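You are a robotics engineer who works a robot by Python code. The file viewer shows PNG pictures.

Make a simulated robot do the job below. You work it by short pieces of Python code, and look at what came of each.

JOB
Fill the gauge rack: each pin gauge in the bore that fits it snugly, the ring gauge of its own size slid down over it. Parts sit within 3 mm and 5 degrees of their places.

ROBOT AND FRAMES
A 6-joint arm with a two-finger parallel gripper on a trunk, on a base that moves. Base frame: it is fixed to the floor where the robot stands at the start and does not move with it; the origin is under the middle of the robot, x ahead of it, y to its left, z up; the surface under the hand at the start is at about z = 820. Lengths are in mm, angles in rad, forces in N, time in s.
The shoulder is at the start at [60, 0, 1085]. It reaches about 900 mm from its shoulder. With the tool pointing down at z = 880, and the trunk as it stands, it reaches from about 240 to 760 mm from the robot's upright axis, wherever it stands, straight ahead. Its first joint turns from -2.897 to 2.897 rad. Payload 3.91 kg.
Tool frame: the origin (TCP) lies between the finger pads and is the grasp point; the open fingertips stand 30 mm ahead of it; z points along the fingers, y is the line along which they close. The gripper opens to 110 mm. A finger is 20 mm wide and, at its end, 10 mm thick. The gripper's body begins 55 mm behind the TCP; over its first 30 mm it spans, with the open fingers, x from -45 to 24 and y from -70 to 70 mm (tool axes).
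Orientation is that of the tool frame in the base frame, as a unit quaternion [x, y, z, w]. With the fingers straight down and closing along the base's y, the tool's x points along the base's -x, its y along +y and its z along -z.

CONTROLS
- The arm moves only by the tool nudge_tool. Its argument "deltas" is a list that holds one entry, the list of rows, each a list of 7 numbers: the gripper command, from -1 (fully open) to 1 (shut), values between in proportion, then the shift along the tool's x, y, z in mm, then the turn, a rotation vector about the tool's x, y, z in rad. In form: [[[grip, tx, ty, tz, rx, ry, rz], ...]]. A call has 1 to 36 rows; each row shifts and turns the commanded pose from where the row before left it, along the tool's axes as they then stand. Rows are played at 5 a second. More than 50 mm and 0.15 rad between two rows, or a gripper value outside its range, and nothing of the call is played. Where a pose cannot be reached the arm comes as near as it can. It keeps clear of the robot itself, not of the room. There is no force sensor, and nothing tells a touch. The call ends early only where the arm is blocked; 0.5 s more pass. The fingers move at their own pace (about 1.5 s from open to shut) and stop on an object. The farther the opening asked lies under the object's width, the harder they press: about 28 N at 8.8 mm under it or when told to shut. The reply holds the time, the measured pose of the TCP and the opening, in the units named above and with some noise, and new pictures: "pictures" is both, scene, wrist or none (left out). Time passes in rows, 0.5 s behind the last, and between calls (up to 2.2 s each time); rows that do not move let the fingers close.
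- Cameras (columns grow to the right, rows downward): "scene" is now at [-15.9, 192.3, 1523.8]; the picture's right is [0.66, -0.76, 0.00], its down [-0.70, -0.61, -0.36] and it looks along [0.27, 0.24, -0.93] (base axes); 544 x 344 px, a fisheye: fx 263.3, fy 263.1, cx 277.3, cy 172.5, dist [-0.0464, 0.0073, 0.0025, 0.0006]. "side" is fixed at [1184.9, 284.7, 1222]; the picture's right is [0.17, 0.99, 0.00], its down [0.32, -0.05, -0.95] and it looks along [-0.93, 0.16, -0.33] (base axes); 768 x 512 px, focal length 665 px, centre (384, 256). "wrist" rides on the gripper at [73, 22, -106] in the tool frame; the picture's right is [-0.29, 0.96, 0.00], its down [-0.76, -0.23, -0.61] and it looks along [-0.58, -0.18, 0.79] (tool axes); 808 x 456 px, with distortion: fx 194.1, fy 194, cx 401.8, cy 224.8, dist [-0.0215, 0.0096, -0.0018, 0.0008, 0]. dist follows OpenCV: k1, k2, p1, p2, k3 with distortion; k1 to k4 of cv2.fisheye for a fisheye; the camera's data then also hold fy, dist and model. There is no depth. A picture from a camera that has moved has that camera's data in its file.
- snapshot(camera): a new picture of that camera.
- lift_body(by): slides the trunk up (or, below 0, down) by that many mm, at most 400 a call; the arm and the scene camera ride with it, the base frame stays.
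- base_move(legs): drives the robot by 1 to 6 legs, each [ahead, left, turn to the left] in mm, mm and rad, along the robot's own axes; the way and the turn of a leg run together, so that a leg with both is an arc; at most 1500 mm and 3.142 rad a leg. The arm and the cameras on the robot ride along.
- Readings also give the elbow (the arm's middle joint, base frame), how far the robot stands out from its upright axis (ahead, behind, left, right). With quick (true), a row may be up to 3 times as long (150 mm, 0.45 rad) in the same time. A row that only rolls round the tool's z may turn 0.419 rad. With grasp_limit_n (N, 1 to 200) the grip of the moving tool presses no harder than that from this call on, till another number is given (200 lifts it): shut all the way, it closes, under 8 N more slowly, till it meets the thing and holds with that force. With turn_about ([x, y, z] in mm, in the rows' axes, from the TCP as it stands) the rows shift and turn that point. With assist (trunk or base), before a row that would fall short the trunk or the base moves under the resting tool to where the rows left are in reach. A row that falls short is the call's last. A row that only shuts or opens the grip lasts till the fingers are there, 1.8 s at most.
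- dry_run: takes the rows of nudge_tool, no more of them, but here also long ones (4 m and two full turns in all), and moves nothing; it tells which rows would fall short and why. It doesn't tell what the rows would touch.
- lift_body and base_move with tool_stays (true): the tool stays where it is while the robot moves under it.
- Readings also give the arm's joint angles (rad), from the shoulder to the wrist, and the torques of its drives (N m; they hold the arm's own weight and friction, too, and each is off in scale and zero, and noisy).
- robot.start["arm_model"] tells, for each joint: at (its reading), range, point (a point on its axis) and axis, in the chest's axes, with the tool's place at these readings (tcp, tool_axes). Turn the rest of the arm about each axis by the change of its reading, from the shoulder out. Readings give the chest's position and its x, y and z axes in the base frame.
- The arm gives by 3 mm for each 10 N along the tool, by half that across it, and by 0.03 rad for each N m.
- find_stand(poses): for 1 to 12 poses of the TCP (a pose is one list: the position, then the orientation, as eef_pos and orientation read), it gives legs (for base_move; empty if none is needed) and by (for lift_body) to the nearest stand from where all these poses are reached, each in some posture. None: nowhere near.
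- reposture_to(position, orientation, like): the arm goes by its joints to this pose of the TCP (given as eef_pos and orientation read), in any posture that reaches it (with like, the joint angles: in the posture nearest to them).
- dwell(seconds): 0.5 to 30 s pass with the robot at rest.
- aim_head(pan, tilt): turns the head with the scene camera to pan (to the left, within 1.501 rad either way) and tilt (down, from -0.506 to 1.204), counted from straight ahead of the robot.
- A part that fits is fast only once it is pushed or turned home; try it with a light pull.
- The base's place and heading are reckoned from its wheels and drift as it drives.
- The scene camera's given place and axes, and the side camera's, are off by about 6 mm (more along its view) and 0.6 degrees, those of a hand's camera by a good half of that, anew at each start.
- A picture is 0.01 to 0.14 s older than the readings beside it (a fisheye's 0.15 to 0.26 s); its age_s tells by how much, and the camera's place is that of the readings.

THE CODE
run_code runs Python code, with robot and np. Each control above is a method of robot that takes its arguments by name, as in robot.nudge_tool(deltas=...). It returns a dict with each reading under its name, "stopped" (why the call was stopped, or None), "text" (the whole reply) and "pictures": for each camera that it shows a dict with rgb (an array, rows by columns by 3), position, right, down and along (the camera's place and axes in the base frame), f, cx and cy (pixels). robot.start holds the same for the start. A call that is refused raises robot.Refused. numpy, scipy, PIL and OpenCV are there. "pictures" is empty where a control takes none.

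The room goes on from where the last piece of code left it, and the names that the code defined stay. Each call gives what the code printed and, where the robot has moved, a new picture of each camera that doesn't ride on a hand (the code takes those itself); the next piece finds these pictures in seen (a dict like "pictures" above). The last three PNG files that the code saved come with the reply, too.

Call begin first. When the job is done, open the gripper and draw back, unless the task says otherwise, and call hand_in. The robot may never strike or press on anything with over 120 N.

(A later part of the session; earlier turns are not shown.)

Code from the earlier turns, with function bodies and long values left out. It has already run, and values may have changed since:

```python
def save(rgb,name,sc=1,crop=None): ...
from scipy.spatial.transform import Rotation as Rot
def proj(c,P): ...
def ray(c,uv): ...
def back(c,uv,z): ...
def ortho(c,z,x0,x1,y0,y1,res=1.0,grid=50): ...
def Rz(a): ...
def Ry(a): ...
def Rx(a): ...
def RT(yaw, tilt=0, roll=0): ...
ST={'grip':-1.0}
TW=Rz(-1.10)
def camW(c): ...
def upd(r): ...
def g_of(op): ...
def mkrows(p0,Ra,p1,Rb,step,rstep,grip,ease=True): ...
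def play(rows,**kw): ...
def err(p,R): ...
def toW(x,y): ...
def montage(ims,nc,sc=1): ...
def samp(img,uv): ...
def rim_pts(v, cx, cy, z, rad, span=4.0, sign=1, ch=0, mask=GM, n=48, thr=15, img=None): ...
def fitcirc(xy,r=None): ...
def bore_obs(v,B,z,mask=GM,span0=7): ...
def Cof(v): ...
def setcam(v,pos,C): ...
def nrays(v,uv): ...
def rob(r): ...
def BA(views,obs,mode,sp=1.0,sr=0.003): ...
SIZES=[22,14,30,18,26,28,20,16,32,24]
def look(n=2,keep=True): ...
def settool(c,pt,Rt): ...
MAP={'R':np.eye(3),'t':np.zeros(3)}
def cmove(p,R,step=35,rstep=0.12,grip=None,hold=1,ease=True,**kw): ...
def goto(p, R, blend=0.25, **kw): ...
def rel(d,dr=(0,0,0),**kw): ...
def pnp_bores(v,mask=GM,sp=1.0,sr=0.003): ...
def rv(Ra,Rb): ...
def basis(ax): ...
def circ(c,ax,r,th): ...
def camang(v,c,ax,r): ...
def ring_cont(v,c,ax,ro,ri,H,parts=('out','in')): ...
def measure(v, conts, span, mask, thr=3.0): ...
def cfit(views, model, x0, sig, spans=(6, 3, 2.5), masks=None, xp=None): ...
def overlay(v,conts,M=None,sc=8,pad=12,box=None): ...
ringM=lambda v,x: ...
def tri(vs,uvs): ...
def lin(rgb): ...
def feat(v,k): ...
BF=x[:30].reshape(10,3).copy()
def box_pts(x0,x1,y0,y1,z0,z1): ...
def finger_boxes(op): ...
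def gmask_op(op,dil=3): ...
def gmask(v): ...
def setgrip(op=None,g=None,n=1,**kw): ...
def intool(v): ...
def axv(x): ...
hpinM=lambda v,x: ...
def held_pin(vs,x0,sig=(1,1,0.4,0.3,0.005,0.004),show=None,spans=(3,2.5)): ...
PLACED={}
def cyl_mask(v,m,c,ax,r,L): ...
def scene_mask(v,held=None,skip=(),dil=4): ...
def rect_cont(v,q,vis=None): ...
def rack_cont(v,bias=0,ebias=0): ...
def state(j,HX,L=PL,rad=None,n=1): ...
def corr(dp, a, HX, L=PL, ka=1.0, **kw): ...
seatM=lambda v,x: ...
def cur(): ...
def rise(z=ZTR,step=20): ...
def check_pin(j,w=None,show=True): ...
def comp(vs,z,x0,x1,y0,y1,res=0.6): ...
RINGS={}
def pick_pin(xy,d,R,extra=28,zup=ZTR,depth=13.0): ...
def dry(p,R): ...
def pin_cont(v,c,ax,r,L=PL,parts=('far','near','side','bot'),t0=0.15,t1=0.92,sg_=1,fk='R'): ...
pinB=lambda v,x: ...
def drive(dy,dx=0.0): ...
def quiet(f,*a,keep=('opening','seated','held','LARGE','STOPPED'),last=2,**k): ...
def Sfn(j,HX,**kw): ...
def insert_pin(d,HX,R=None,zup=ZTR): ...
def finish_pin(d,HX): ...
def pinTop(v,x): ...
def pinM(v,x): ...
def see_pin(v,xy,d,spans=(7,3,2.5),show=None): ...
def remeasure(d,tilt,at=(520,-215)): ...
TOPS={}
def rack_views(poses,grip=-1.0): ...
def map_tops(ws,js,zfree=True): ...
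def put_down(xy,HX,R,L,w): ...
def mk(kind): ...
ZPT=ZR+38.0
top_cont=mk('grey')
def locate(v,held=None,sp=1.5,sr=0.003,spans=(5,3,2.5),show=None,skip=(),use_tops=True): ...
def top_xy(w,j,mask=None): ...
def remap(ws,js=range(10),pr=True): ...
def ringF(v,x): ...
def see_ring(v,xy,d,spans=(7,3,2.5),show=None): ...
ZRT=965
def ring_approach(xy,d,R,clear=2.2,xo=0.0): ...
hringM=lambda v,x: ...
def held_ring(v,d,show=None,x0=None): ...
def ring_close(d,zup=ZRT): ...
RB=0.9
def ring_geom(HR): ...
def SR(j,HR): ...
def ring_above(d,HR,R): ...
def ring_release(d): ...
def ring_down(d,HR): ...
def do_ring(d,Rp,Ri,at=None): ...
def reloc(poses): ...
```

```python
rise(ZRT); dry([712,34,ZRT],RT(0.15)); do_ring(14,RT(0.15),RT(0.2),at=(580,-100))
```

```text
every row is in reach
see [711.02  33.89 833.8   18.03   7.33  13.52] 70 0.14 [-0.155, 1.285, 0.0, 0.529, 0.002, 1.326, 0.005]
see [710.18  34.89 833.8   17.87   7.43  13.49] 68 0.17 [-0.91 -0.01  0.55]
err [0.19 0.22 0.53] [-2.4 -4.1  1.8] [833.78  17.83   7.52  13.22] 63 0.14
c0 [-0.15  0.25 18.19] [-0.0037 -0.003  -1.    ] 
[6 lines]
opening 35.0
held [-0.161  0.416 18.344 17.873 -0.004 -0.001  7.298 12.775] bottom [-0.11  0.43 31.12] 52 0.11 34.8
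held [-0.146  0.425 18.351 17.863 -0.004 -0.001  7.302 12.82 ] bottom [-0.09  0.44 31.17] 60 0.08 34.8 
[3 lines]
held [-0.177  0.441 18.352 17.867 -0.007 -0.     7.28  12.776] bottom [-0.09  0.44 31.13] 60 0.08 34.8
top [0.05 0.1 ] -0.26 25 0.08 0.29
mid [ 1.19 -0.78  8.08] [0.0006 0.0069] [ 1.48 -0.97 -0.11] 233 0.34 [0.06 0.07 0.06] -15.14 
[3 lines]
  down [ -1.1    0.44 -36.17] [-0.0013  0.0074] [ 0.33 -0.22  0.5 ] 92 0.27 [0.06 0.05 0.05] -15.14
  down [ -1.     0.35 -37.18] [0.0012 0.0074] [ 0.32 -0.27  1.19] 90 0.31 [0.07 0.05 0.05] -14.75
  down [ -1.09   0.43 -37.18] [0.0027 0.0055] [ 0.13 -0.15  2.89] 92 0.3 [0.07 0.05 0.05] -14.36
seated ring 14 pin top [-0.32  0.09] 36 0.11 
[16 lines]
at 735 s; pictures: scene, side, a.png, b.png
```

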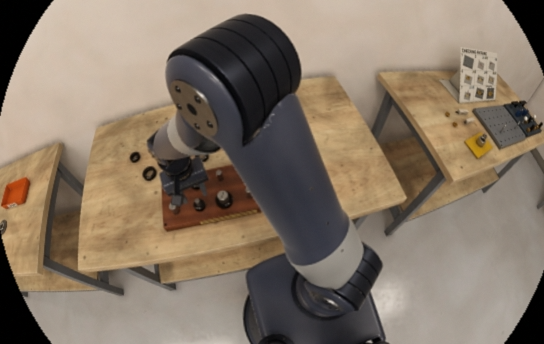

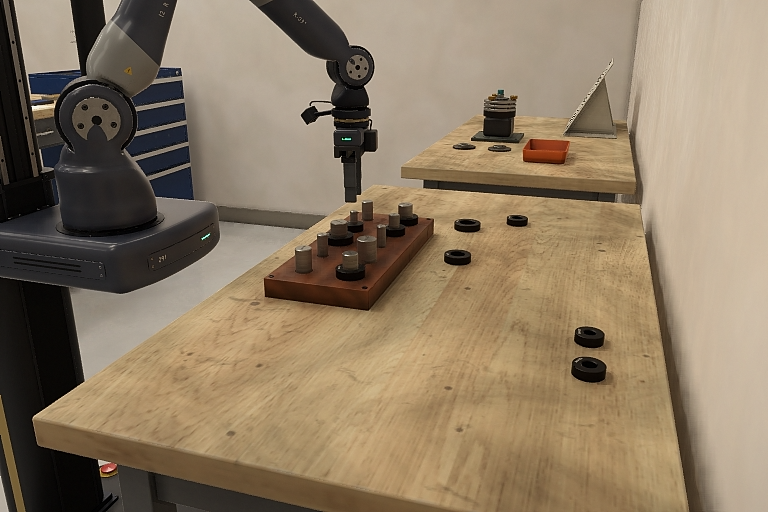

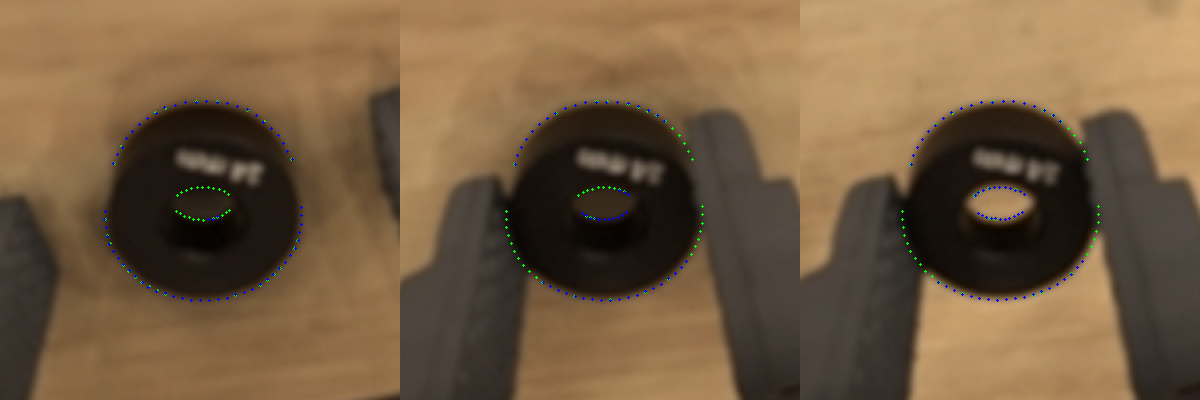

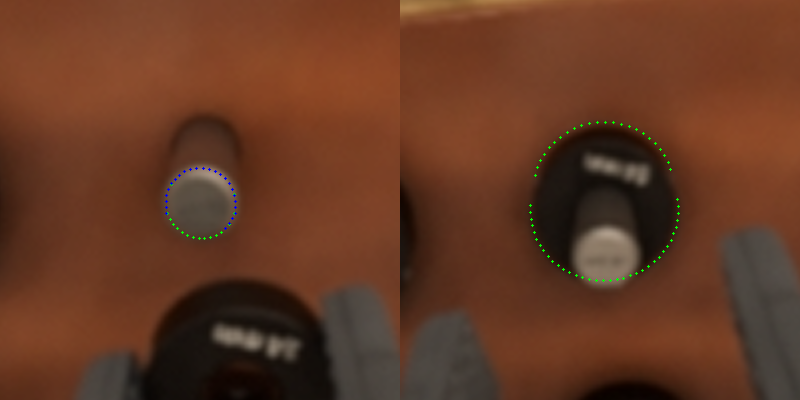

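```python
assert PLACED[SIZES.index(14)]=='ring'
do_ring(26,RT(0),RT(0.3),at=(580,-100))
```

```text
see [583.27 181.45 833.79  23.88  13.06  13.3 ] 90 0.24 [-0.443, 1.035, 0.0, 1.035, -0.002, 1.068, 0.449]
see [582.4  181.57 833.78  23.86  13.18  13.25] 90 0.15 [-0.06  0.25 -0.39]
err [ 0.22 -0.37 -0.3 ] [-2.7 -3.2 -0.8] [833.77  23.87  13.27  13.06] 90 0.12
c0 [-0.16 -0.32 19.03] [-0.0032 -0.0027 -1.    ] 
[6 lines]
opening 46.9
held [-0.132  0.395 19.16  23.935  0.002 -0.001 13.293 12.777] bottom [-0.15  0.4  31.94] 71 0.11 46.9
held [-0.165  0.365 19.176 23.922  0.001 -0.001 13.251 12.826] bottom [-0.18  0.38 32.  ] 71 0.09 46.9 
[3 lines]
held [-0.195  0.382 19.154 23.935 -0.    -0.001 13.266 12.819] bottom [-0.19  0.4  31.97] 71 0.1 46.9
top [0.2  0.23] -0.16 22 0.09 0.27
mid [0.45 0.21 6.31] [0.0068 0.0037] [ 0.42 -0.04 -0.26] 134 0.24 [0.16 0.08 0.12] -11.88 
[3 lines]
low [0.43 1.14 3.5 ] [-0.006  -0.0017] [0.68 1.01 0.24] 95 0.22 [0.18 0.09 0.13] -12.29
low [-0.1 -0.8  3. ] [-0.0061 -0.0017] [ 0.36 -0.36  0.39] 92 0.25 [0.19 0.09 0.13] -11.46
low [0.47 0.06 2.33] [-0.0072 -0.0013] [0.88 0.1  0.11] 94 0.21 [0.17 0.09 0.13] -11.69
  down [-0.07 -0.16  0.49] [-0.0068 -0.0015] [ 0.53 -0.09  0.58] 93 0.22 [0.17 0.09 0.13] -11.96
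  down [ 0.57 -1.02 -3.06] [-0.0057 -0.0022] [ 1.15 -1.02 -0.67] 92 0.26 [0.19 0.09 0.13] -12.04
  down [ 0.86 -0.5  -5.11] [-0.0032 -0.0022] [ 1.49 -0.6  -0.42] 91 0.26 [0.19 0.09 0.13] -11.76
  down [ 1.18 -0.68 -6.91] [-0.0033 -0.0023] [ 1.89 -0.83  0.08] 91 0.22 [0.18 0.09 0.13] -12.13
  down [  0.33  -0.93 -12.95] [-0.006  -0.0019] [ 1.16 -1.15  0.04] 92 0.29 [0.17 0.09 0.12] -12.79
  down [ -0.05  -0.52 -19.08] [-0.004  -0.0021] [ 0.81 -0.82 -0.09] 91 0.27 [0.17 0.09 0.11] -12.08
  down [  0.4   -0.47 -24.51] [-0.0054 -0.0019] [ 1.26 -0.83  0.48] 91 0.3 [0.17 0.09 0.11] -12.39
  down [ -0.47  -0.71 -31.79] [-0.0053 -0.0025] [ 0.43 -1.12 -0.8 ] 81 0.34 [0.19 0.09 0.1 ] -12.59
  down [ -0.38  -0.06 -34.07] [-0.0093 -0.0013] [ 0.47 -0.53 -0.08] 77 0.32 [0.21 0.09 0.1 ] -11.96
  down [ -0.27   0.17 -36.12] [-0.0057 -0.0008] [ 0.55 -0.32 -0.43] 74 0.29 [0.22 0.09 0.1 ] -12.75
  down [ -0.69  -0.02 -36.57] [-0.0067 -0.0017] [ 0.1  -0.48  0.82] 36 0.33 [0.27 0.09 0.13] -12.36

Traceback (most recent call last):
  File "code53", line 28, in do_ring
    quiet(ring_above,d,HR,Ri,keep=('top','LARGE','STOPPED'),last=0); quiet(ring_down,d,HR,last=3)
                                                                     ~~~~~^^^^^^^^^^^^^^^^^^^^^^^
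  File "code37", line 9, in quiet
    with contextlib.redirect_stdout(buf): out=f(*a,**k)
                                              ~^^^^^^^^
  File "code53", line 14, in ring_down
    bz=b[2]; rel([-b[0]*k,-b[1]*k,dz]); b,a,o=S('  down')
                                              ~^^^^^^^^^^
  File "code51", line 10, in S
    if L['rms']>0.48 or L['n']<50 or L['sd'][:2].max()>0.5: raise RuntimeError('locate')
                                                            ^^^^^^^^^^^^^^^^^^^^^^^^^^^^
RuntimeError: locate
at 769 s; pictures: scene, side, a.png
```

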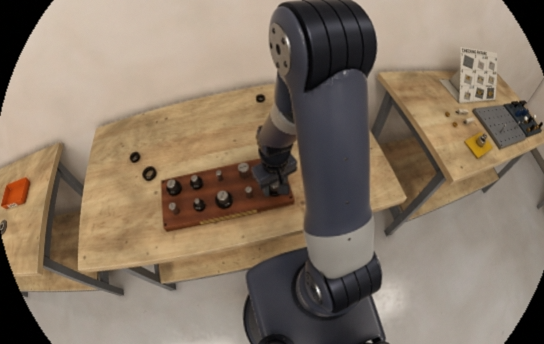

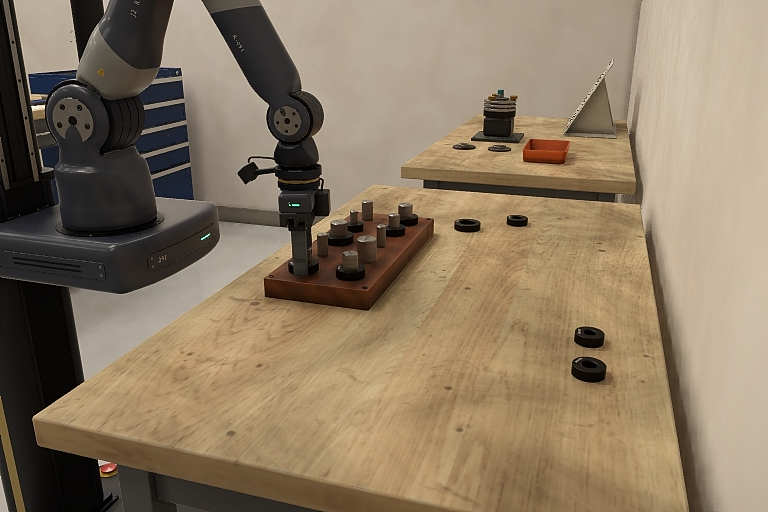

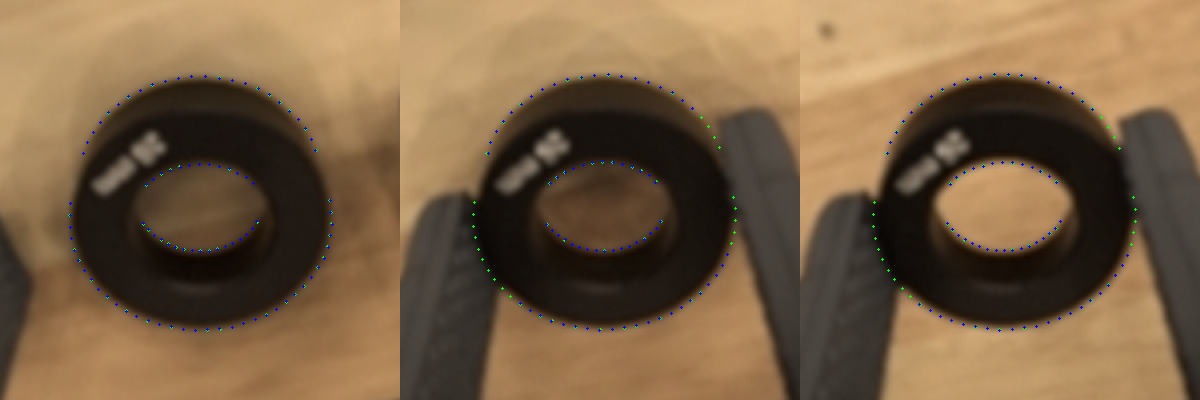

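```python
for i in range(2):
    rel([0,0,-1.3]); print(ST['r']['joint torques'],ST['p'].round(1),(ST['p']-ST['cp']).round(1))
rel([0,0,2.2]); ring_release(26)
def SR(j,HR):
    bt,ax,held=ring_geom(HR)
    def S(tag):
        w=locate(look(1,keep=False),held=held,skip=(j,)); ST['v']=w; tp=np.array([*TOPS[j][:2],ZPT])
        b=w['p']+w['R']@bt-tp; a=w['R']@ax; cb=MAP['R']@(ST['cp']+ST['cR']@bt)+MAP['t']-tp; o=b-cb; L=w['loc']
        print(tag,b.round(2),a[:2].round(4),o.round(2),L['n'],L['rms'],L['sd'][:3],ST['r']['joint torques'][1])
        if L['rms']>0.55 or (b[2]>-20 and (L['rms']>0.48 or L['n']<50 or L['sd'][:2].max()>0.5)): raise RuntimeError('locate')
        return b,a,o
    return S
```

```text
[0.85, -10.42, 0.13, -1.23, -0.01, 0.24, 0.03] [381.6 -26.8 884.4] [-0.7  0.7  1. ]
[0.39, -10.46, 0.06, -2.11, -0.18, -0.04, 0.08] [381.6 -26.9 884.4] [-0.6  0.6  2.3]
seated ring 26 pin top [-0.13  0.06] 36 0.17
at 774 s; pictures: scene, side, b.png
```

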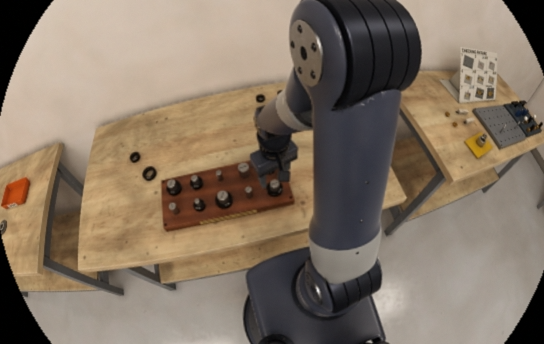

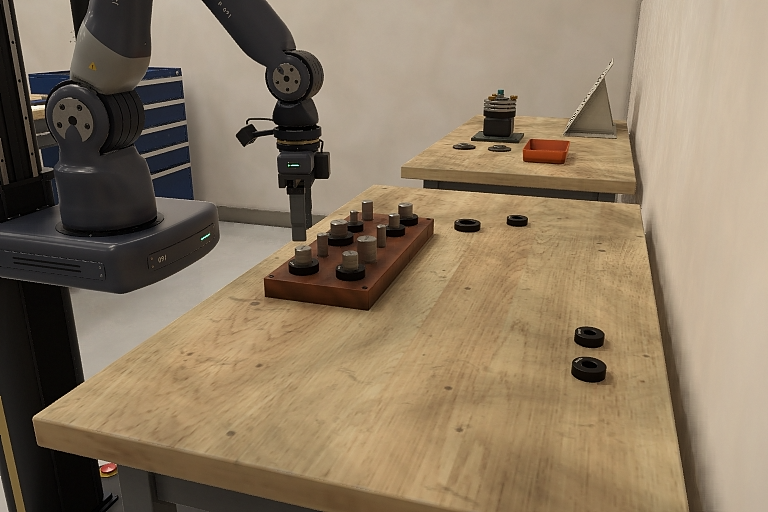

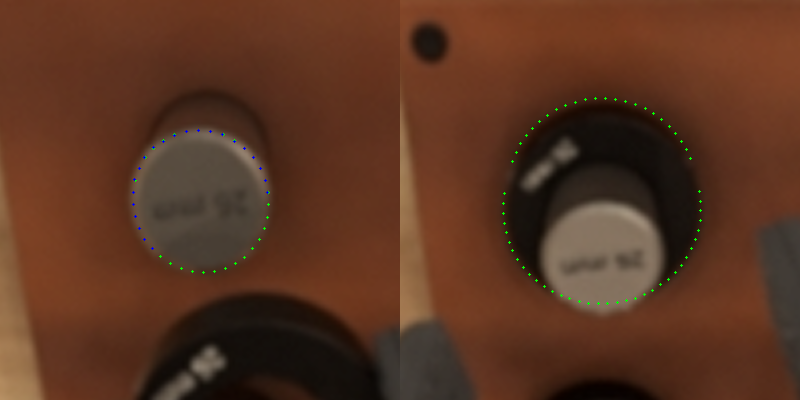

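```python
rise(ZRT); goto([560,-100,ZRT],RT(0,0.2)); R=RT(-0.12,0.46); dry([808,-166,ZRT],R)
ring_approach(RINGS[18],18,R,clear=2.2,xo=6)
```

```text
every row is in reach
see [ 817.05 -167.23  833.78   19.77    9.73   13.21] 76 0.12 [0.133, 1.323, 0.0, 0.501, 0.012, 0.857, -0.019]
see [ 817.63 -166.73  833.79   19.76   10.     13.4 ] 66 0.14 [ 1.04 -1.73 -0.77]
err [-0.19 -0.31 -1.64] [3.1 3.  2.9] [833.78  19.59   9.35  13.37] 60 0.12
err [ 0.87 -0.07 -1.45] [2.9 2.  1.9] [833.8   19.71   9.35  13.51] 60 0.14
err [-0.06 -0.17 -0.21] [2.9 2.7 3.7] [833.78  19.75   9.35  13.36] 60 0.14
c0 [ 1.84 -0.26 21.65] [-0.4413  0.0026 -0.8974]
at 786 s; pictures: scene, side, a.png
```

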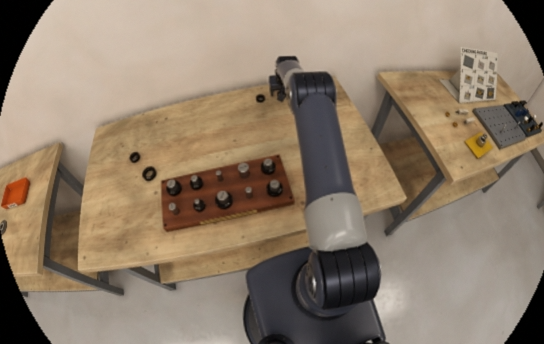

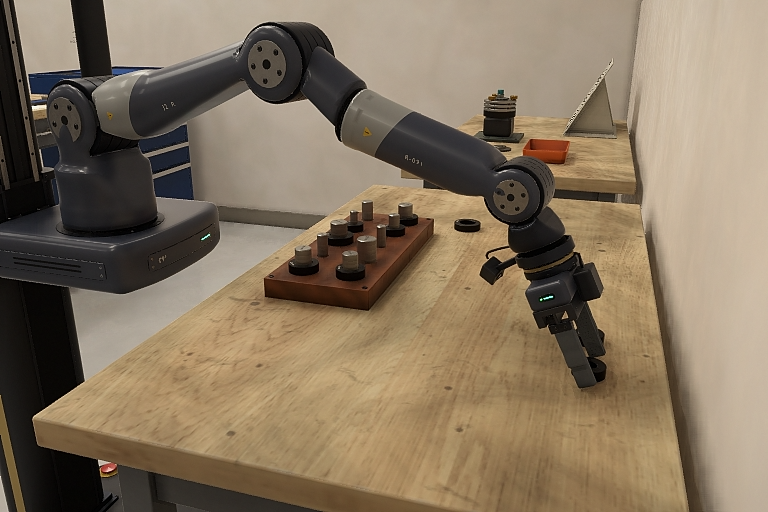

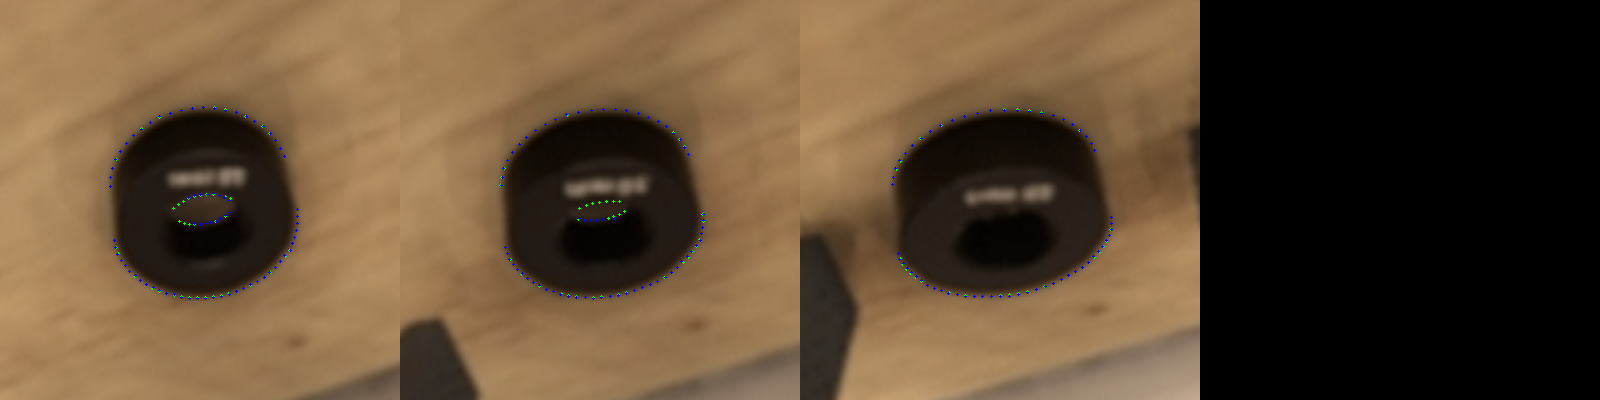

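```python
HR=ring_close(18,zup=900)
put_down([600,-170],HR,RT(0,0.46),HR[7]+RB,40); RINGS[18]=np.array([600,-170.])
rise(ZRT)
```

```text
opening 39.1
held [ 2.557  0.299 21.811 19.904 -0.489  0.002  9.45  12.906] bottom [ 8.23  0.27 33.4 ] 45 0.1 39.1
held [ 2.564  0.322 21.817 19.906 -0.49   0.002  9.45  12.846] bottom [ 8.22  0.29 33.35] 45 0.11 39.1
put 2.04 3.24 -18.5
put 1.75 1.94 -18.63
put 0.24 0.64 -18.67
put -1.44 -0.66 -18.31
put -1.53 -1.96 -16.34
put -1.53 -3.26 -15.96
at 805 s; pictures: scene, side, a.png
```

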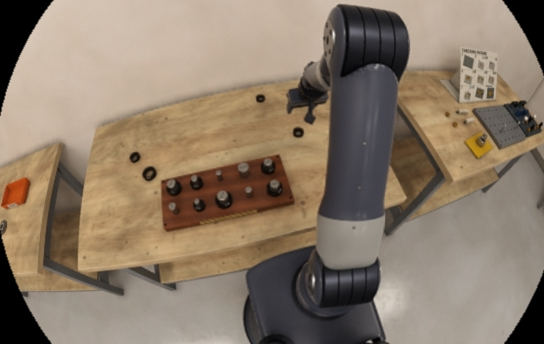

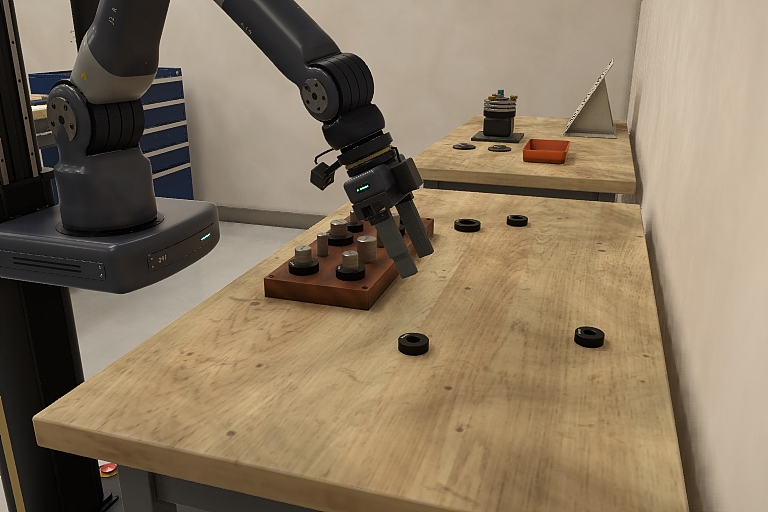

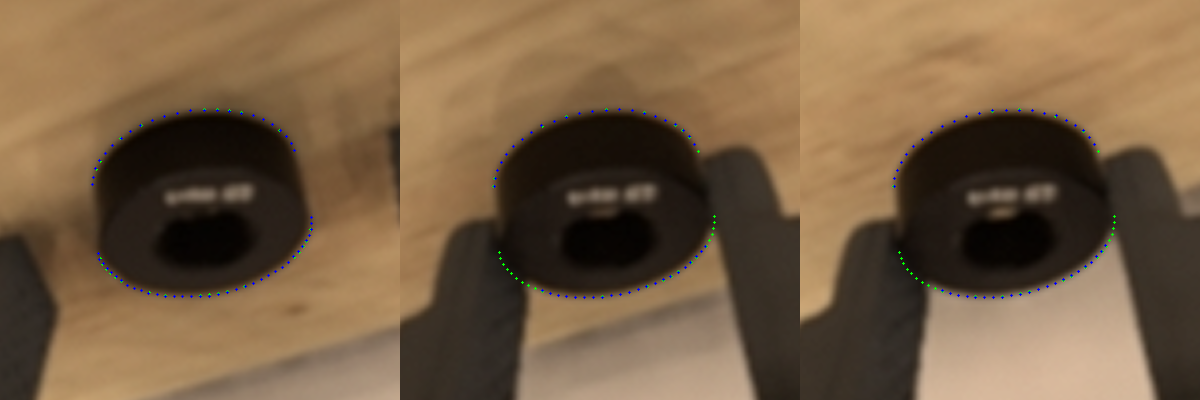

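```python
def top_xy(w,j,mask=None):
    c=np.array([*BF[j,:2],ZPT]); measure.__defaults__=(1.5,)
    try: return cfit([w],top_cont,[*c,SIZES[j]/2-0.5],[2,2,0,0.5],spans=(4,3),masks=None if mask is None else [mask])
    finally: measure.__defaults__=(3.0,)
do_ring(18,RT(0),RT(0.2))
```

```text
see [ 599.74 -167.86  833.79   19.93    9.23   13.36] 81 0.16 [0.185, 0.963, 0.0, 1.185, -0.003, 0.99, -0.182]
see [ 598.88 -168.74  833.78   19.84    9.16   13.14] 82 0.14 [-1.08  0.01 -0.54]
err [-0.05  0.45 -0.46] [-2.9 -3.3 -0. ] [833.78  19.88   9.34  13.12] 86 0.15
c0 [ 0.11  0.5  19.18] [-0.0033 -0.0029 -1.    ] 
[7 lines]
opening 38.8
held [-0.059  0.489 19.349 19.886 -0.002 -0.     9.232 12.617] bottom [-0.04  0.49 31.97] 67 0.12 38.8
held [-0.088  0.47  19.365 19.868 -0.    -0.     9.228 12.634] bottom [-0.08  0.47 32.  ] 68 0.1 38.8 
[3 lines]
top [-0.14 -0.1 ] -0.21 36 0.17 0.32
mid [ 1.07 -0.13  7.44] [0.0019 0.0005] [ 1.17 -0.36 -0.48] 203 0.26 [0.07 0.06 0.05] -12.61 
[3 lines]
  down [ -0.74   0.12 -36.27] [0.0021 0.0006] [-0.51 -0.42 -0.7 ] 126 0.29 [0.05 0.05 0.04] -13.29
  down [ -0.4   -0.18 -36.68] [0.0018 0.0005] [-0.24 -0.71  0.6 ] 125 0.3 [0.05 0.05 0.04] -13.5
  down [ -0.36   0.05 -36.74] [0.0011 0.0046] [-0.24 -0.5   2.23] 126 0.3 [0.05 0.05 0.04] -12.22
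seated ring 18 pin top [0.05 0.8 ] 36 0.11 
[19 lines]
at 840 s; pictures: scene, side, a.png, b.png
```

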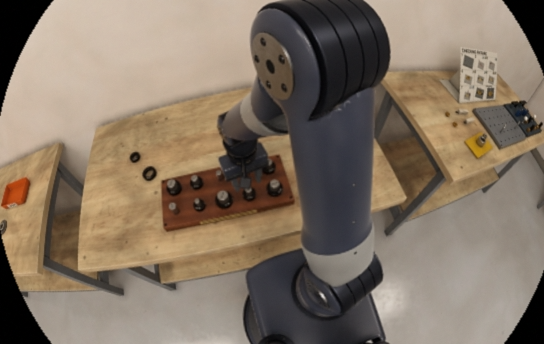

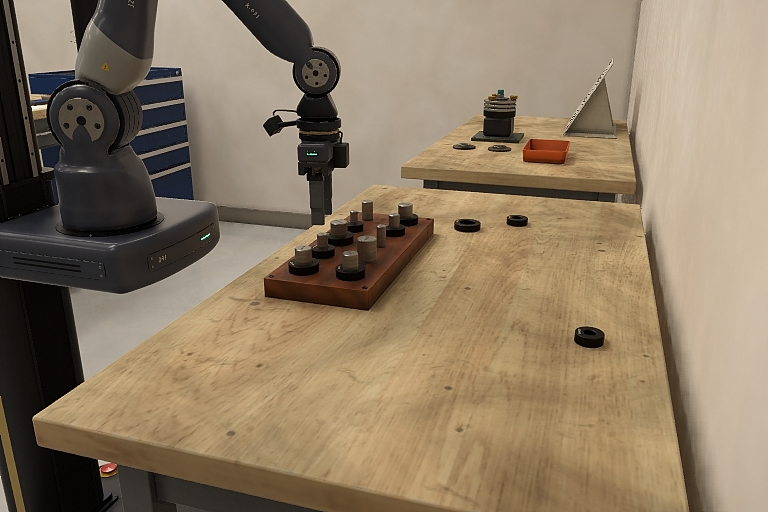

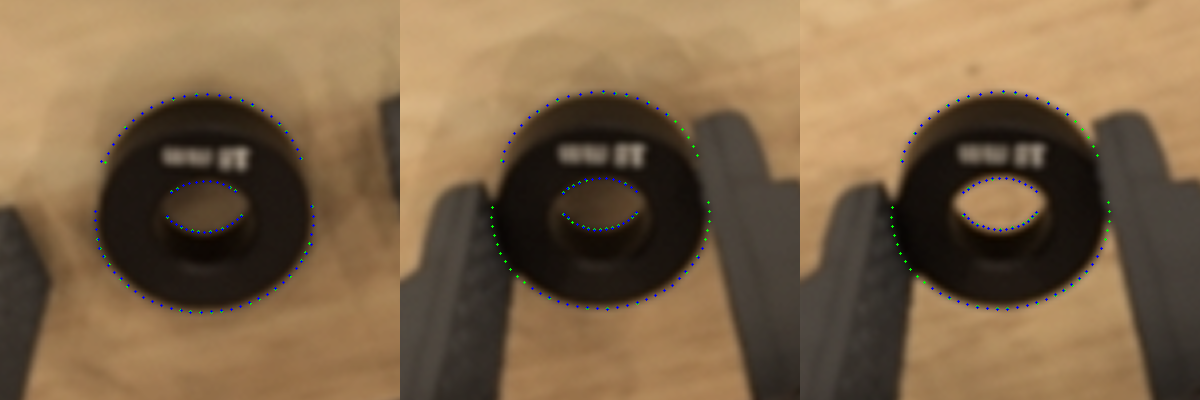

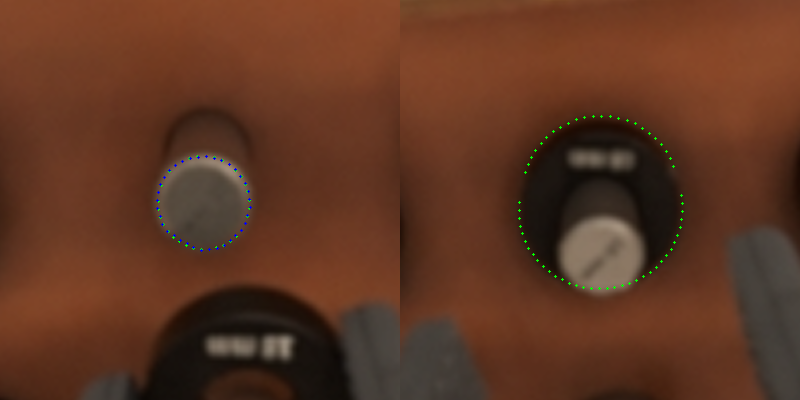

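```python
rise(ZRT); goto([560,-70,ZRT],RT(0,0.2)); R=RT(0,0.46)
quiet(ring_approach,RINGS[16],16,R,clear=2.2,xo=6,keep=('see','LARGE','STOPPED'),last=1)
HR=quiet(ring_close,16,zup=900,last=0)
quiet(put_down,[600,-170],HR,RT(0,0.46),HR[7]+RB,38); RINGS[16]=np.array([600,-168.])
do_ring(16,RT(0),RT(0.1))
```

```text
see [815.19 -76.02 833.78  18.79   8.69  13.23] 74 0.13 [0.016, 1.299, 0.0, 0.56, 0.009, 0.822, -0.016]
see [814.84 -75.85 833.78  18.8    8.35  13.3 ] 60 0.12 [ 0.91 -1.2  -0.68]
err [-0.15 -0.87  0.38] [ 1.6  1.2 -2.2] [833.79  18.62   8.35  13.45] 60 0.12
c0 [ 1.71 -0.88 21.07] [-0.4428  0.0016 -0.8966] 
[5 lines]
opening 36.8
held [ 2.319  0.463 21.322 18.811 -0.489  0.001  8.45  12.875] bottom [ 7.98  0.45 32.89] 43 0.13 36.7
held [ 2.312  0.472 21.315 18.817 -0.489  0.001  8.45  12.88 ] bottom [ 7.97  0.46 32.89] 43 0.13 36.7 
[3 lines]
put -0.01 0.49 -18.02
put -0.01 -0.81 -17.2
put -0.09 -2.11 -15.06 
[5 lines]
see [ 601.29 -170.28  833.78   19.04    8.16   13.1 ] 79 0.14 [0.183, 0.962, 0.0, 1.187, 0.0, 0.99, -0.185]
see [ 600.85 -170.19  833.78   19.02    8.22   13.21] 81 0.13 [-0.66  0.64  0.01]
err [ 0.15  0.46 -0.07] [-0.9 -3.   3.3] [833.77  18.88   8.25  13.  ] 81 0.14
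c0 [-0.09  0.47 18.8 ] [-0.003  -0.0009 -1.    ] 
[5 lines]
opening 36.5
held [ 0.552  0.358 18.939 18.95  -0.003 -0.001  8.262 12.822] bottom [ 0.59  0.36 31.76] 62 0.09 36.5
held [ 0.543  0.35  18.947 18.939 -0.004 -0.001  8.295 12.812] bottom [ 0.59  0.37 31.76] 62 0.07 36.5 
[3 lines]
top [-0.26  0.32] -0.21 36 0.14 0.37
mid [0.66 0.65 8.02] [ 0.0018 -0.0002] [0.19 0.51 0.44] 402 0.42 [0.04 0.03 0.04] -16.45 
[3 lines]
  down [  0.09   0.06 -36.49] [0.0034 0.0011] [0.12 0.54 0.39] 310 0.43 [0.02 0.02 0.03] -16.72
  down [ -0.59  -0.4  -37.78] [0.0023 0.0004] [-0.54  0.08  0.8 ] 311 0.43 [0.02 0.02 0.03] -16.27
  down [ -0.55  -0.36 -37.84] [0.0029 0.0023] [-0.56  0.08  2.45] 309 0.42 [0.02 0.02 0.02] -15.1
seated ring 16 pin top [-0.54 -0.29] 36 0.19 
[15 lines]
at 902 s; pictures: scene, side, a.png, b.png
```

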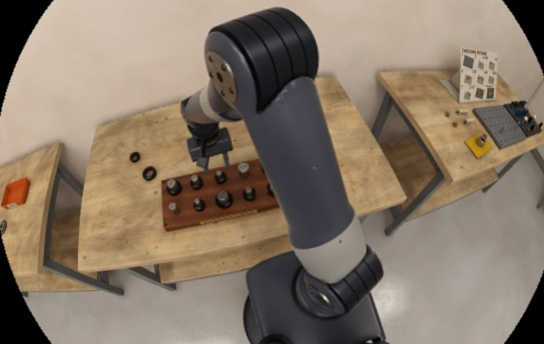

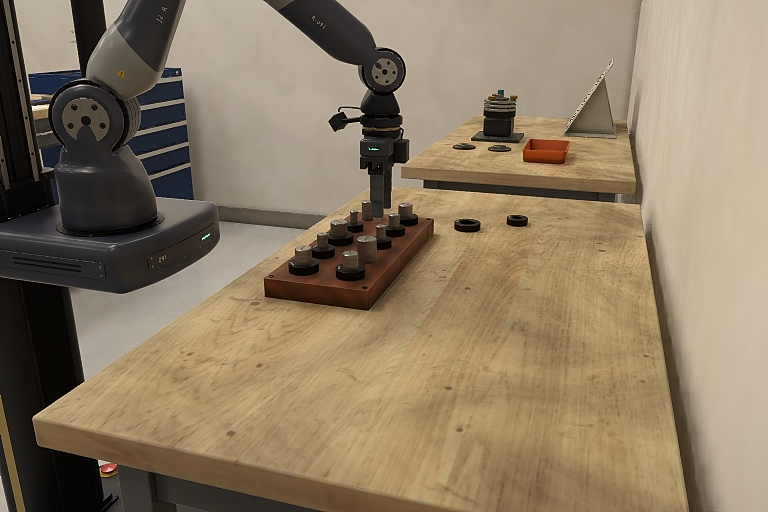

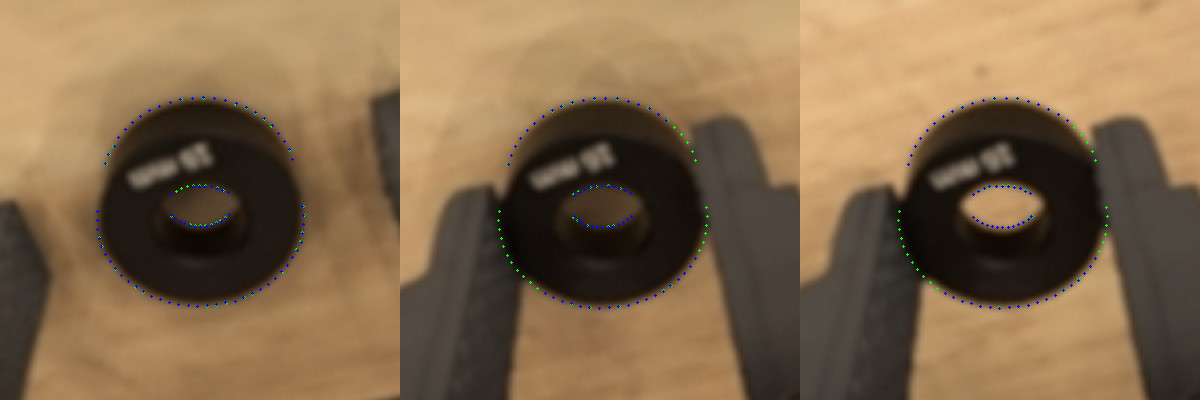

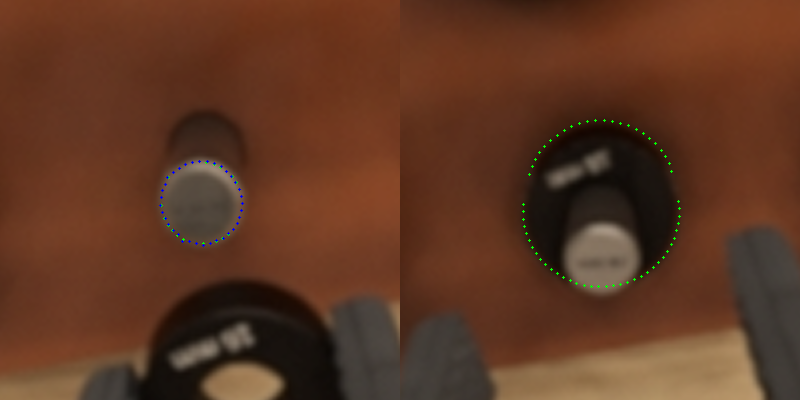

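```python
drive(260)
RV4=reloc([([450,200,1000],RT(0)),([450,260,975],RT(0)),([450,125,975],RT(0)),([450,40,975],RT(0)),([450,0,1000],RT(0))])
for it in range(2):
    RV4=[locate(w) for w in RV4]; remap(RV4,pr=it==1)
print([(w['loc']['n'],w['loc']['rms']) for w in RV4])
do_ring(32,RT(0),RT(0),at=(590,150))
```

```text
t: 908.3
eef_pos: [87.5, 460.0, 1019.1]
orientation: [-0.521, 0.854, 0.0, 0.003]
opening: 50.0
joint angles: [0.148, 0.428, 0.0, 1.707, -0.003, 1.004, -0.14]
joint torques: [-0.49, -12.7, 0.13, -5.58, 0.03, 0.02, 0.05]
elbow: [-69.1, 241.9, 1429.7]
trunk travel left (down, up): [-525.0, 65.0]
robot x, y, heading: [-163.2, 84.9, 1.099]
stands out: [496.0, 296.0, 296.0, 296.0]
chest position: [-166.8, 87.7, 1084.8]
chest axes: [[0.4514, 0.8923, -0.0006], [-0.8923, 0.4514, 0.0002], [0.0004, 0.0004, 1.0]]
head pan, tilt: [-0.248, 0.998]
base [  1.6 184.    0. ] -0.001 cmd-read [  1.1 -10.7   0.3]
LARGE ERR (array([-1.43, 10.65, -1.53]), array([-8.3, -2. ,  6.5])) t: 910.3
eef_pos: [18.4, 496.7, 998.6]
orientation: [-0.525, 0.851, -0.003, 0.003]
opening: 50.0
joint angles: [-0.054, 0.459, 0.0, 1.733, -0.009, 0.948, 0.056]
joint torques: [0.34, -12.31, 0.12, -5.69, 0.16, 0.09, -0.01]
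elbow: [-86.9, 262.5, 1424.9]
joints allow a turn about the tool's z of: [2.967, -2.967]
trunk travel left (down, up): [-525.0, 65.0]
robot x, y, heading: [-163.2, 84.9, 1.099]
stands out: [497.0, 296.0, 296.0, 296.0]
chest position: [-166.7, 88.1, 1085.1]
chest axes: [[0.4515, 0.8923, -0.0006], [-0.8923, 0.4515, -0.0005], [-0.0002, 0.0008, 1.0]]
head pan, tilt: [-0.248, 0.998]
{'d': array([-0.02,  1.62,  1.02, -0.97, -0.59,  3.58,  0.  , -0.02]), 'n': 535, 'rms': 0.32, 'sd': array([0.09, 0.06, 0.07, 0.37, 0.64, 0.18])}
LARGE ERR (array([-3.04,  6.34, -1.31]), array([-2.1, -3.4, -1.6])) t: 911.6
eef_pos: [-30.4, 520.0, 972.8]
orientation: [-0.52, 0.854, 0.0, 0.002]
opening: 50.0
joint angles: [-0.187, 0.522, 0.0, 1.74, -0.002, 0.874, 0.194]
joint torques: [0.39, -13.5, 0.14, -4.92, 0.17, -0.06, -0.01]
elbow: [-95.0, 293.7, 1414.5]
joints allow a turn about the tool's z of: [2.793, -3.142]
trunk travel left (down, up): [-525.0, 65.0]
robot x, y, heading: [-163.2, 84.9, 1.099]
stands out: [500.0, 296.0, 296.0, 296.0]
chest position: [-166.9, 88.3, 1085.1]
chest axes: [[0.4515, 0.8923, -0.0007], [-0.8923, 0.4515, -0.0007], [-0.0004, 0.0009, 1.0]]
head pan, tilt: [-0.248, 0.998]
{'d': array([ 0.6 , -0.08, -1.47, -1.93, -2.44,  0.94,  0.  , -0.12]), 'n': 492, 'rms': 0.29, 'sd': array([0.07, 0.05, 0.09, 0.33, 0.59, 0.16])}
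LARGE ERR (array([-0.41,  7.5 ,  0.16]), array([ 0.7, -2.8,  5. ])) t: 914.1
eef_pos: [89.6, 460.8, 975.0]
orientation: [-0.523, 0.853, 0.001, 0.001]
opening: 50.0
joint angles: [0.155, 0.517, 0.0, 1.742, 0.002, 0.878, -0.152]
joint torques: [-0.25, -13.2, 0.12, -5.01, 0.07, -0.03, 0.07]
elbow: [-48.7, 268.6, 1414.2]
joints allow a turn about the tool's z of: [3.142, -2.793]
trunk travel left (down, up): [-525.0, 65.0]
robot x, y, heading: [-163.2, 84.9, 1.099]
stands out: [501.0, 296.0, 296.0, 296.0]
chest position: [-166.5, 88.0, 1085.1]
chest axes: [[0.4515, 0.8923, -0.0006], [-0.8923, 0.4515, -0.0003], [0.0, 0.0007, 1.0]]
head pan, tilt: [-0.248, 0.998]
{'d': array([-0.45, -0.52, -0.34, -1.81, -0.66, -1.61,  0.  ,  0.09]), 'n': 489, 'rms': 0.3, 'sd': array([0.07, 0.05, 0.05, 0.3 , 0.59, 0.19])}
{'d': array([-1.47,  1.03,  0.14, -3.22, -2.23, -1.34,  0.  , -0.04]), 'n': 428, 'rms': 0.31, 'sd': array([0.07, 0.05, 0.06, 0.31, 0.62, 0.19])}
{'d': array([-0.24,  1.15,  0.73, -4.94, -2.68, -1.48, -0.  ,  0.08]), 'n': 413, 'rms': 0.27, 'sd': array([0.1 , 0.06, 0.09, 0.38, 0.7 , 0.21])}
yaw 0.0038 t [-1.87  1.93  0.23] base in map [ -0.9 185.9   0.2]
22 2 [0.02 0.33] [0.04 0.  ] -0.71
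14 2 [-0.17  0.15] [0.06 0.07] -0.56
30 5 [-0.19  0.23] [0.08 0.22] -0.63
18 4 [0.05 0.66] [0.02 0.15] -0.71
26 3 [-0.16  0.24] [0.08 0.13] -0.83
28 3 [-0.14 -0.23] [0.09 0.09] -0.31
20 4 [-0.13  0.43] [0.05 0.07] -0.34
16 5 [-0.41 -0.12] [0.1  0.07] -0.42
32 4 [0.11 0.46] [0.06 0.08] -0.48
24 2 [-0.06  0.57] [0.01 0.01] -0.36
[(535, 0.31), (492, 0.27), (489, 0.27), (428, 0.29), (414, 0.26)]
see [561.69 380.67 833.79  27.06  16.26  13.2 ] 92 0.16 [-0.358, 0.939, 0.0, 1.241, -0.002, 0.963, 0.363]
see [560.43 380.96 833.77  26.92  16.25  13.06] 92 0.17 [-2.04 -1.4   0.65]
err [-0.66  0.13  0.09] [-2.   0.5  2.4] [833.75  26.69  16.16  12.88] 92 0.16
c0 [ 0.65  0.17 18.66] [ 0.0005 -0.002  -1.    ] 
[6 lines]
opening 53.3
held [ 0.825  0.509 19.14  26.744  0.004  0.    16.213 12.766] bottom [ 0.78  0.5  31.91] 75 0.11 53.3
held [ 0.789  0.493 19.139 26.751  0.004 -0.001 16.161 12.748] bottom [ 0.74  0.5  31.89] 74 0.1 53.3 
[3 lines]
held [ 0.794  0.477 19.124 26.759  0.003 -0.001 16.173 12.747] bottom [ 0.75  0.49 31.87] 74 0.08 53.3
top [0.01 0.4 ] -0.3 34 0.1 0.31
mid [-0.35 -0.06  7.72] [-0.0057  0.0004] [-0.91  0.69 -0.26] 320 0.3 [0.04 0.04 0.05] -15.64 
[3 lines]
  down [  0.17  -0.05 -36.15] [0.0004 0.0008] [-0.04 -0.01  0.22] 265 0.31 [0.02 0.02 0.03] -16.89
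  down [  0.05   0.07 -37.01] [-0.0023  0.0008] [-0.15  0.1   1.06] 266 0.34 [0.02 0.02 0.03] -15.49
  down [  0.04   0.04 -37.05] [-0.0051  0.003 ] [-0.15  0.08  2.72] 267 0.35 [0.02 0.02 0.03] -14.89
seated ring 32 pin top [-0.04  0.56] 36 0.11 
[16 lines]
at 953 s; pictures: scene, side, a.png, b.png
```

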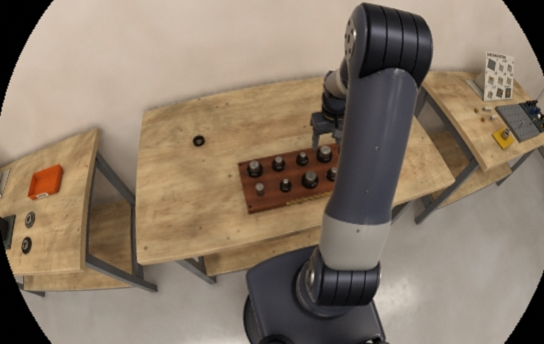

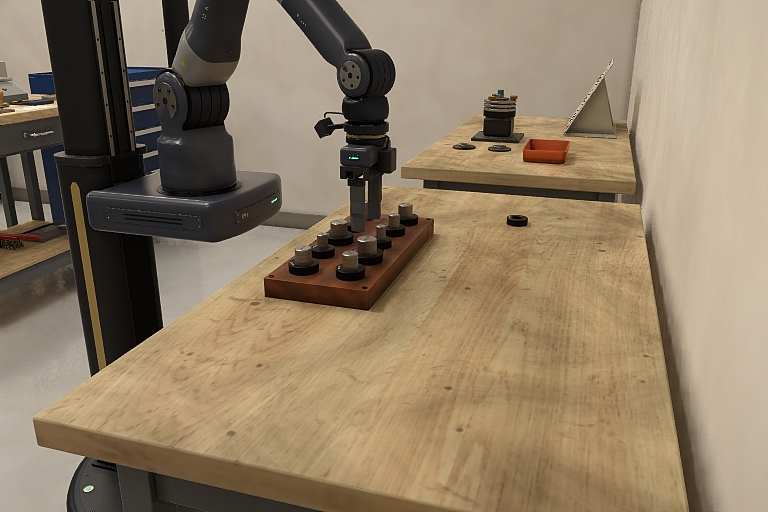

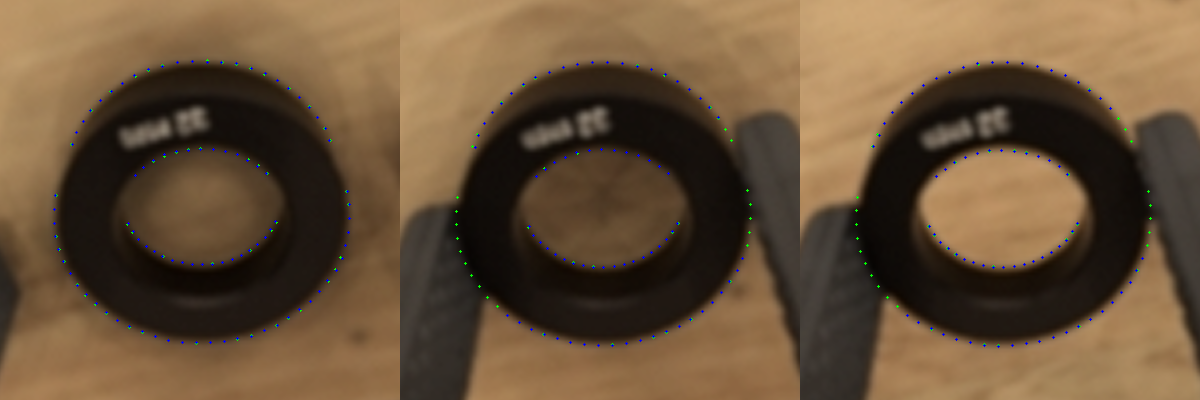

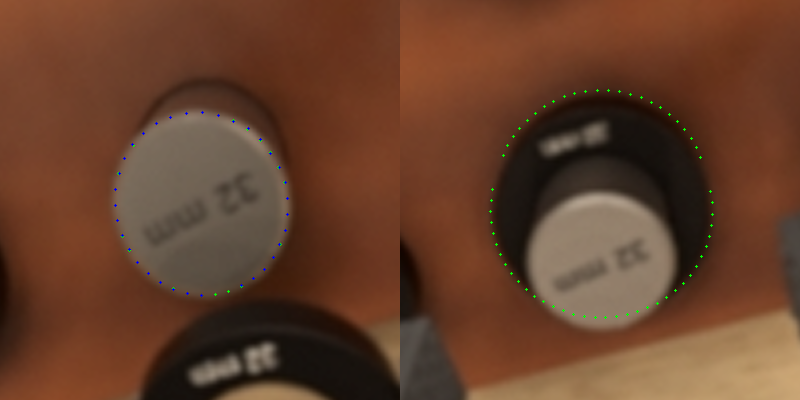

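```python
rise(ZRT); goto([520,300,ZRT],RT(0.3)); print(ST['e']); dry([654,447,ZRT],RT(0.3)); do_ring(22,RT(0.3),RT(0.25),at=(590,300))
```

```text
(array([ 0.87, -1.06, -0.57]), array([ 6. ,  4. , -3.9]))
every row is in reach
see [653.6  449.06 833.79  21.99  11.22  13.25] 78 0.14 [-0.4, 1.232, 0.0, 0.632, -0.002, 1.272, 0.11]
see [653.45 448.44 833.78  21.98  11.27  13.17] 84 0.17 [-0.61  0.53  0.09]
err [ 0.72 -0.67  0.01] [-0.2 -2.1  5.6] [833.77  22.    11.34  13.04] 87 0.15
c0 [-0.45 -0.84 18.72] [-0.0019 -0.0008 -1.    ] 
[7 lines]
opening 43.0
held [-0.181  0.319 18.804 21.969  0.002 -0.002 11.283 12.795] bottom [-0.2   0.35 31.6 ] 61 0.15 43.0
held [-0.24   0.312 18.826 21.941  0.001 -0.001 11.301 12.85 ] bottom [-0.25  0.33 31.68] 71 0.09 43.0 
[3 lines]
held [-0.228  0.311 18.798 21.957  0.001 -0.001 11.29  12.94 ] bottom [-0.24  0.32 31.74] 71 0.09 43.0
top [-0.24 -0.01] -0.35 36 0.2 0.27
mid [ 1.32 -0.13  7.93] [-0.0058 -0.0022] [ 1.52 -0.43  0.09] 191 0.27 [0.13 0.07 0.11] -11.91 
[3 lines]
  down [  0.06  -0.33 -36.7 ] [ 0.0004 -0.0027] [ 1.56 -0.11  0.9 ] 88 0.24 [0.16 0.09 0.1 ] -11.93
  down [  0.05  -0.02 -38.02] [-0.0002 -0.0001] [1.55 0.17 1.28] 50 0.26 [0.25 0.1  0.13] -11.59
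  down [  0.17  -0.05 -38.09] [-0.0022  0.0002] [1.68 0.14 2.91] 51 0.26 [0.25 0.1  0.13] -9.3
seated ring 22 pin top [-0.4   0.34] 36 0.21 
[17 lines]
at 992 s; pictures: scene, side, a.png, b.png
```

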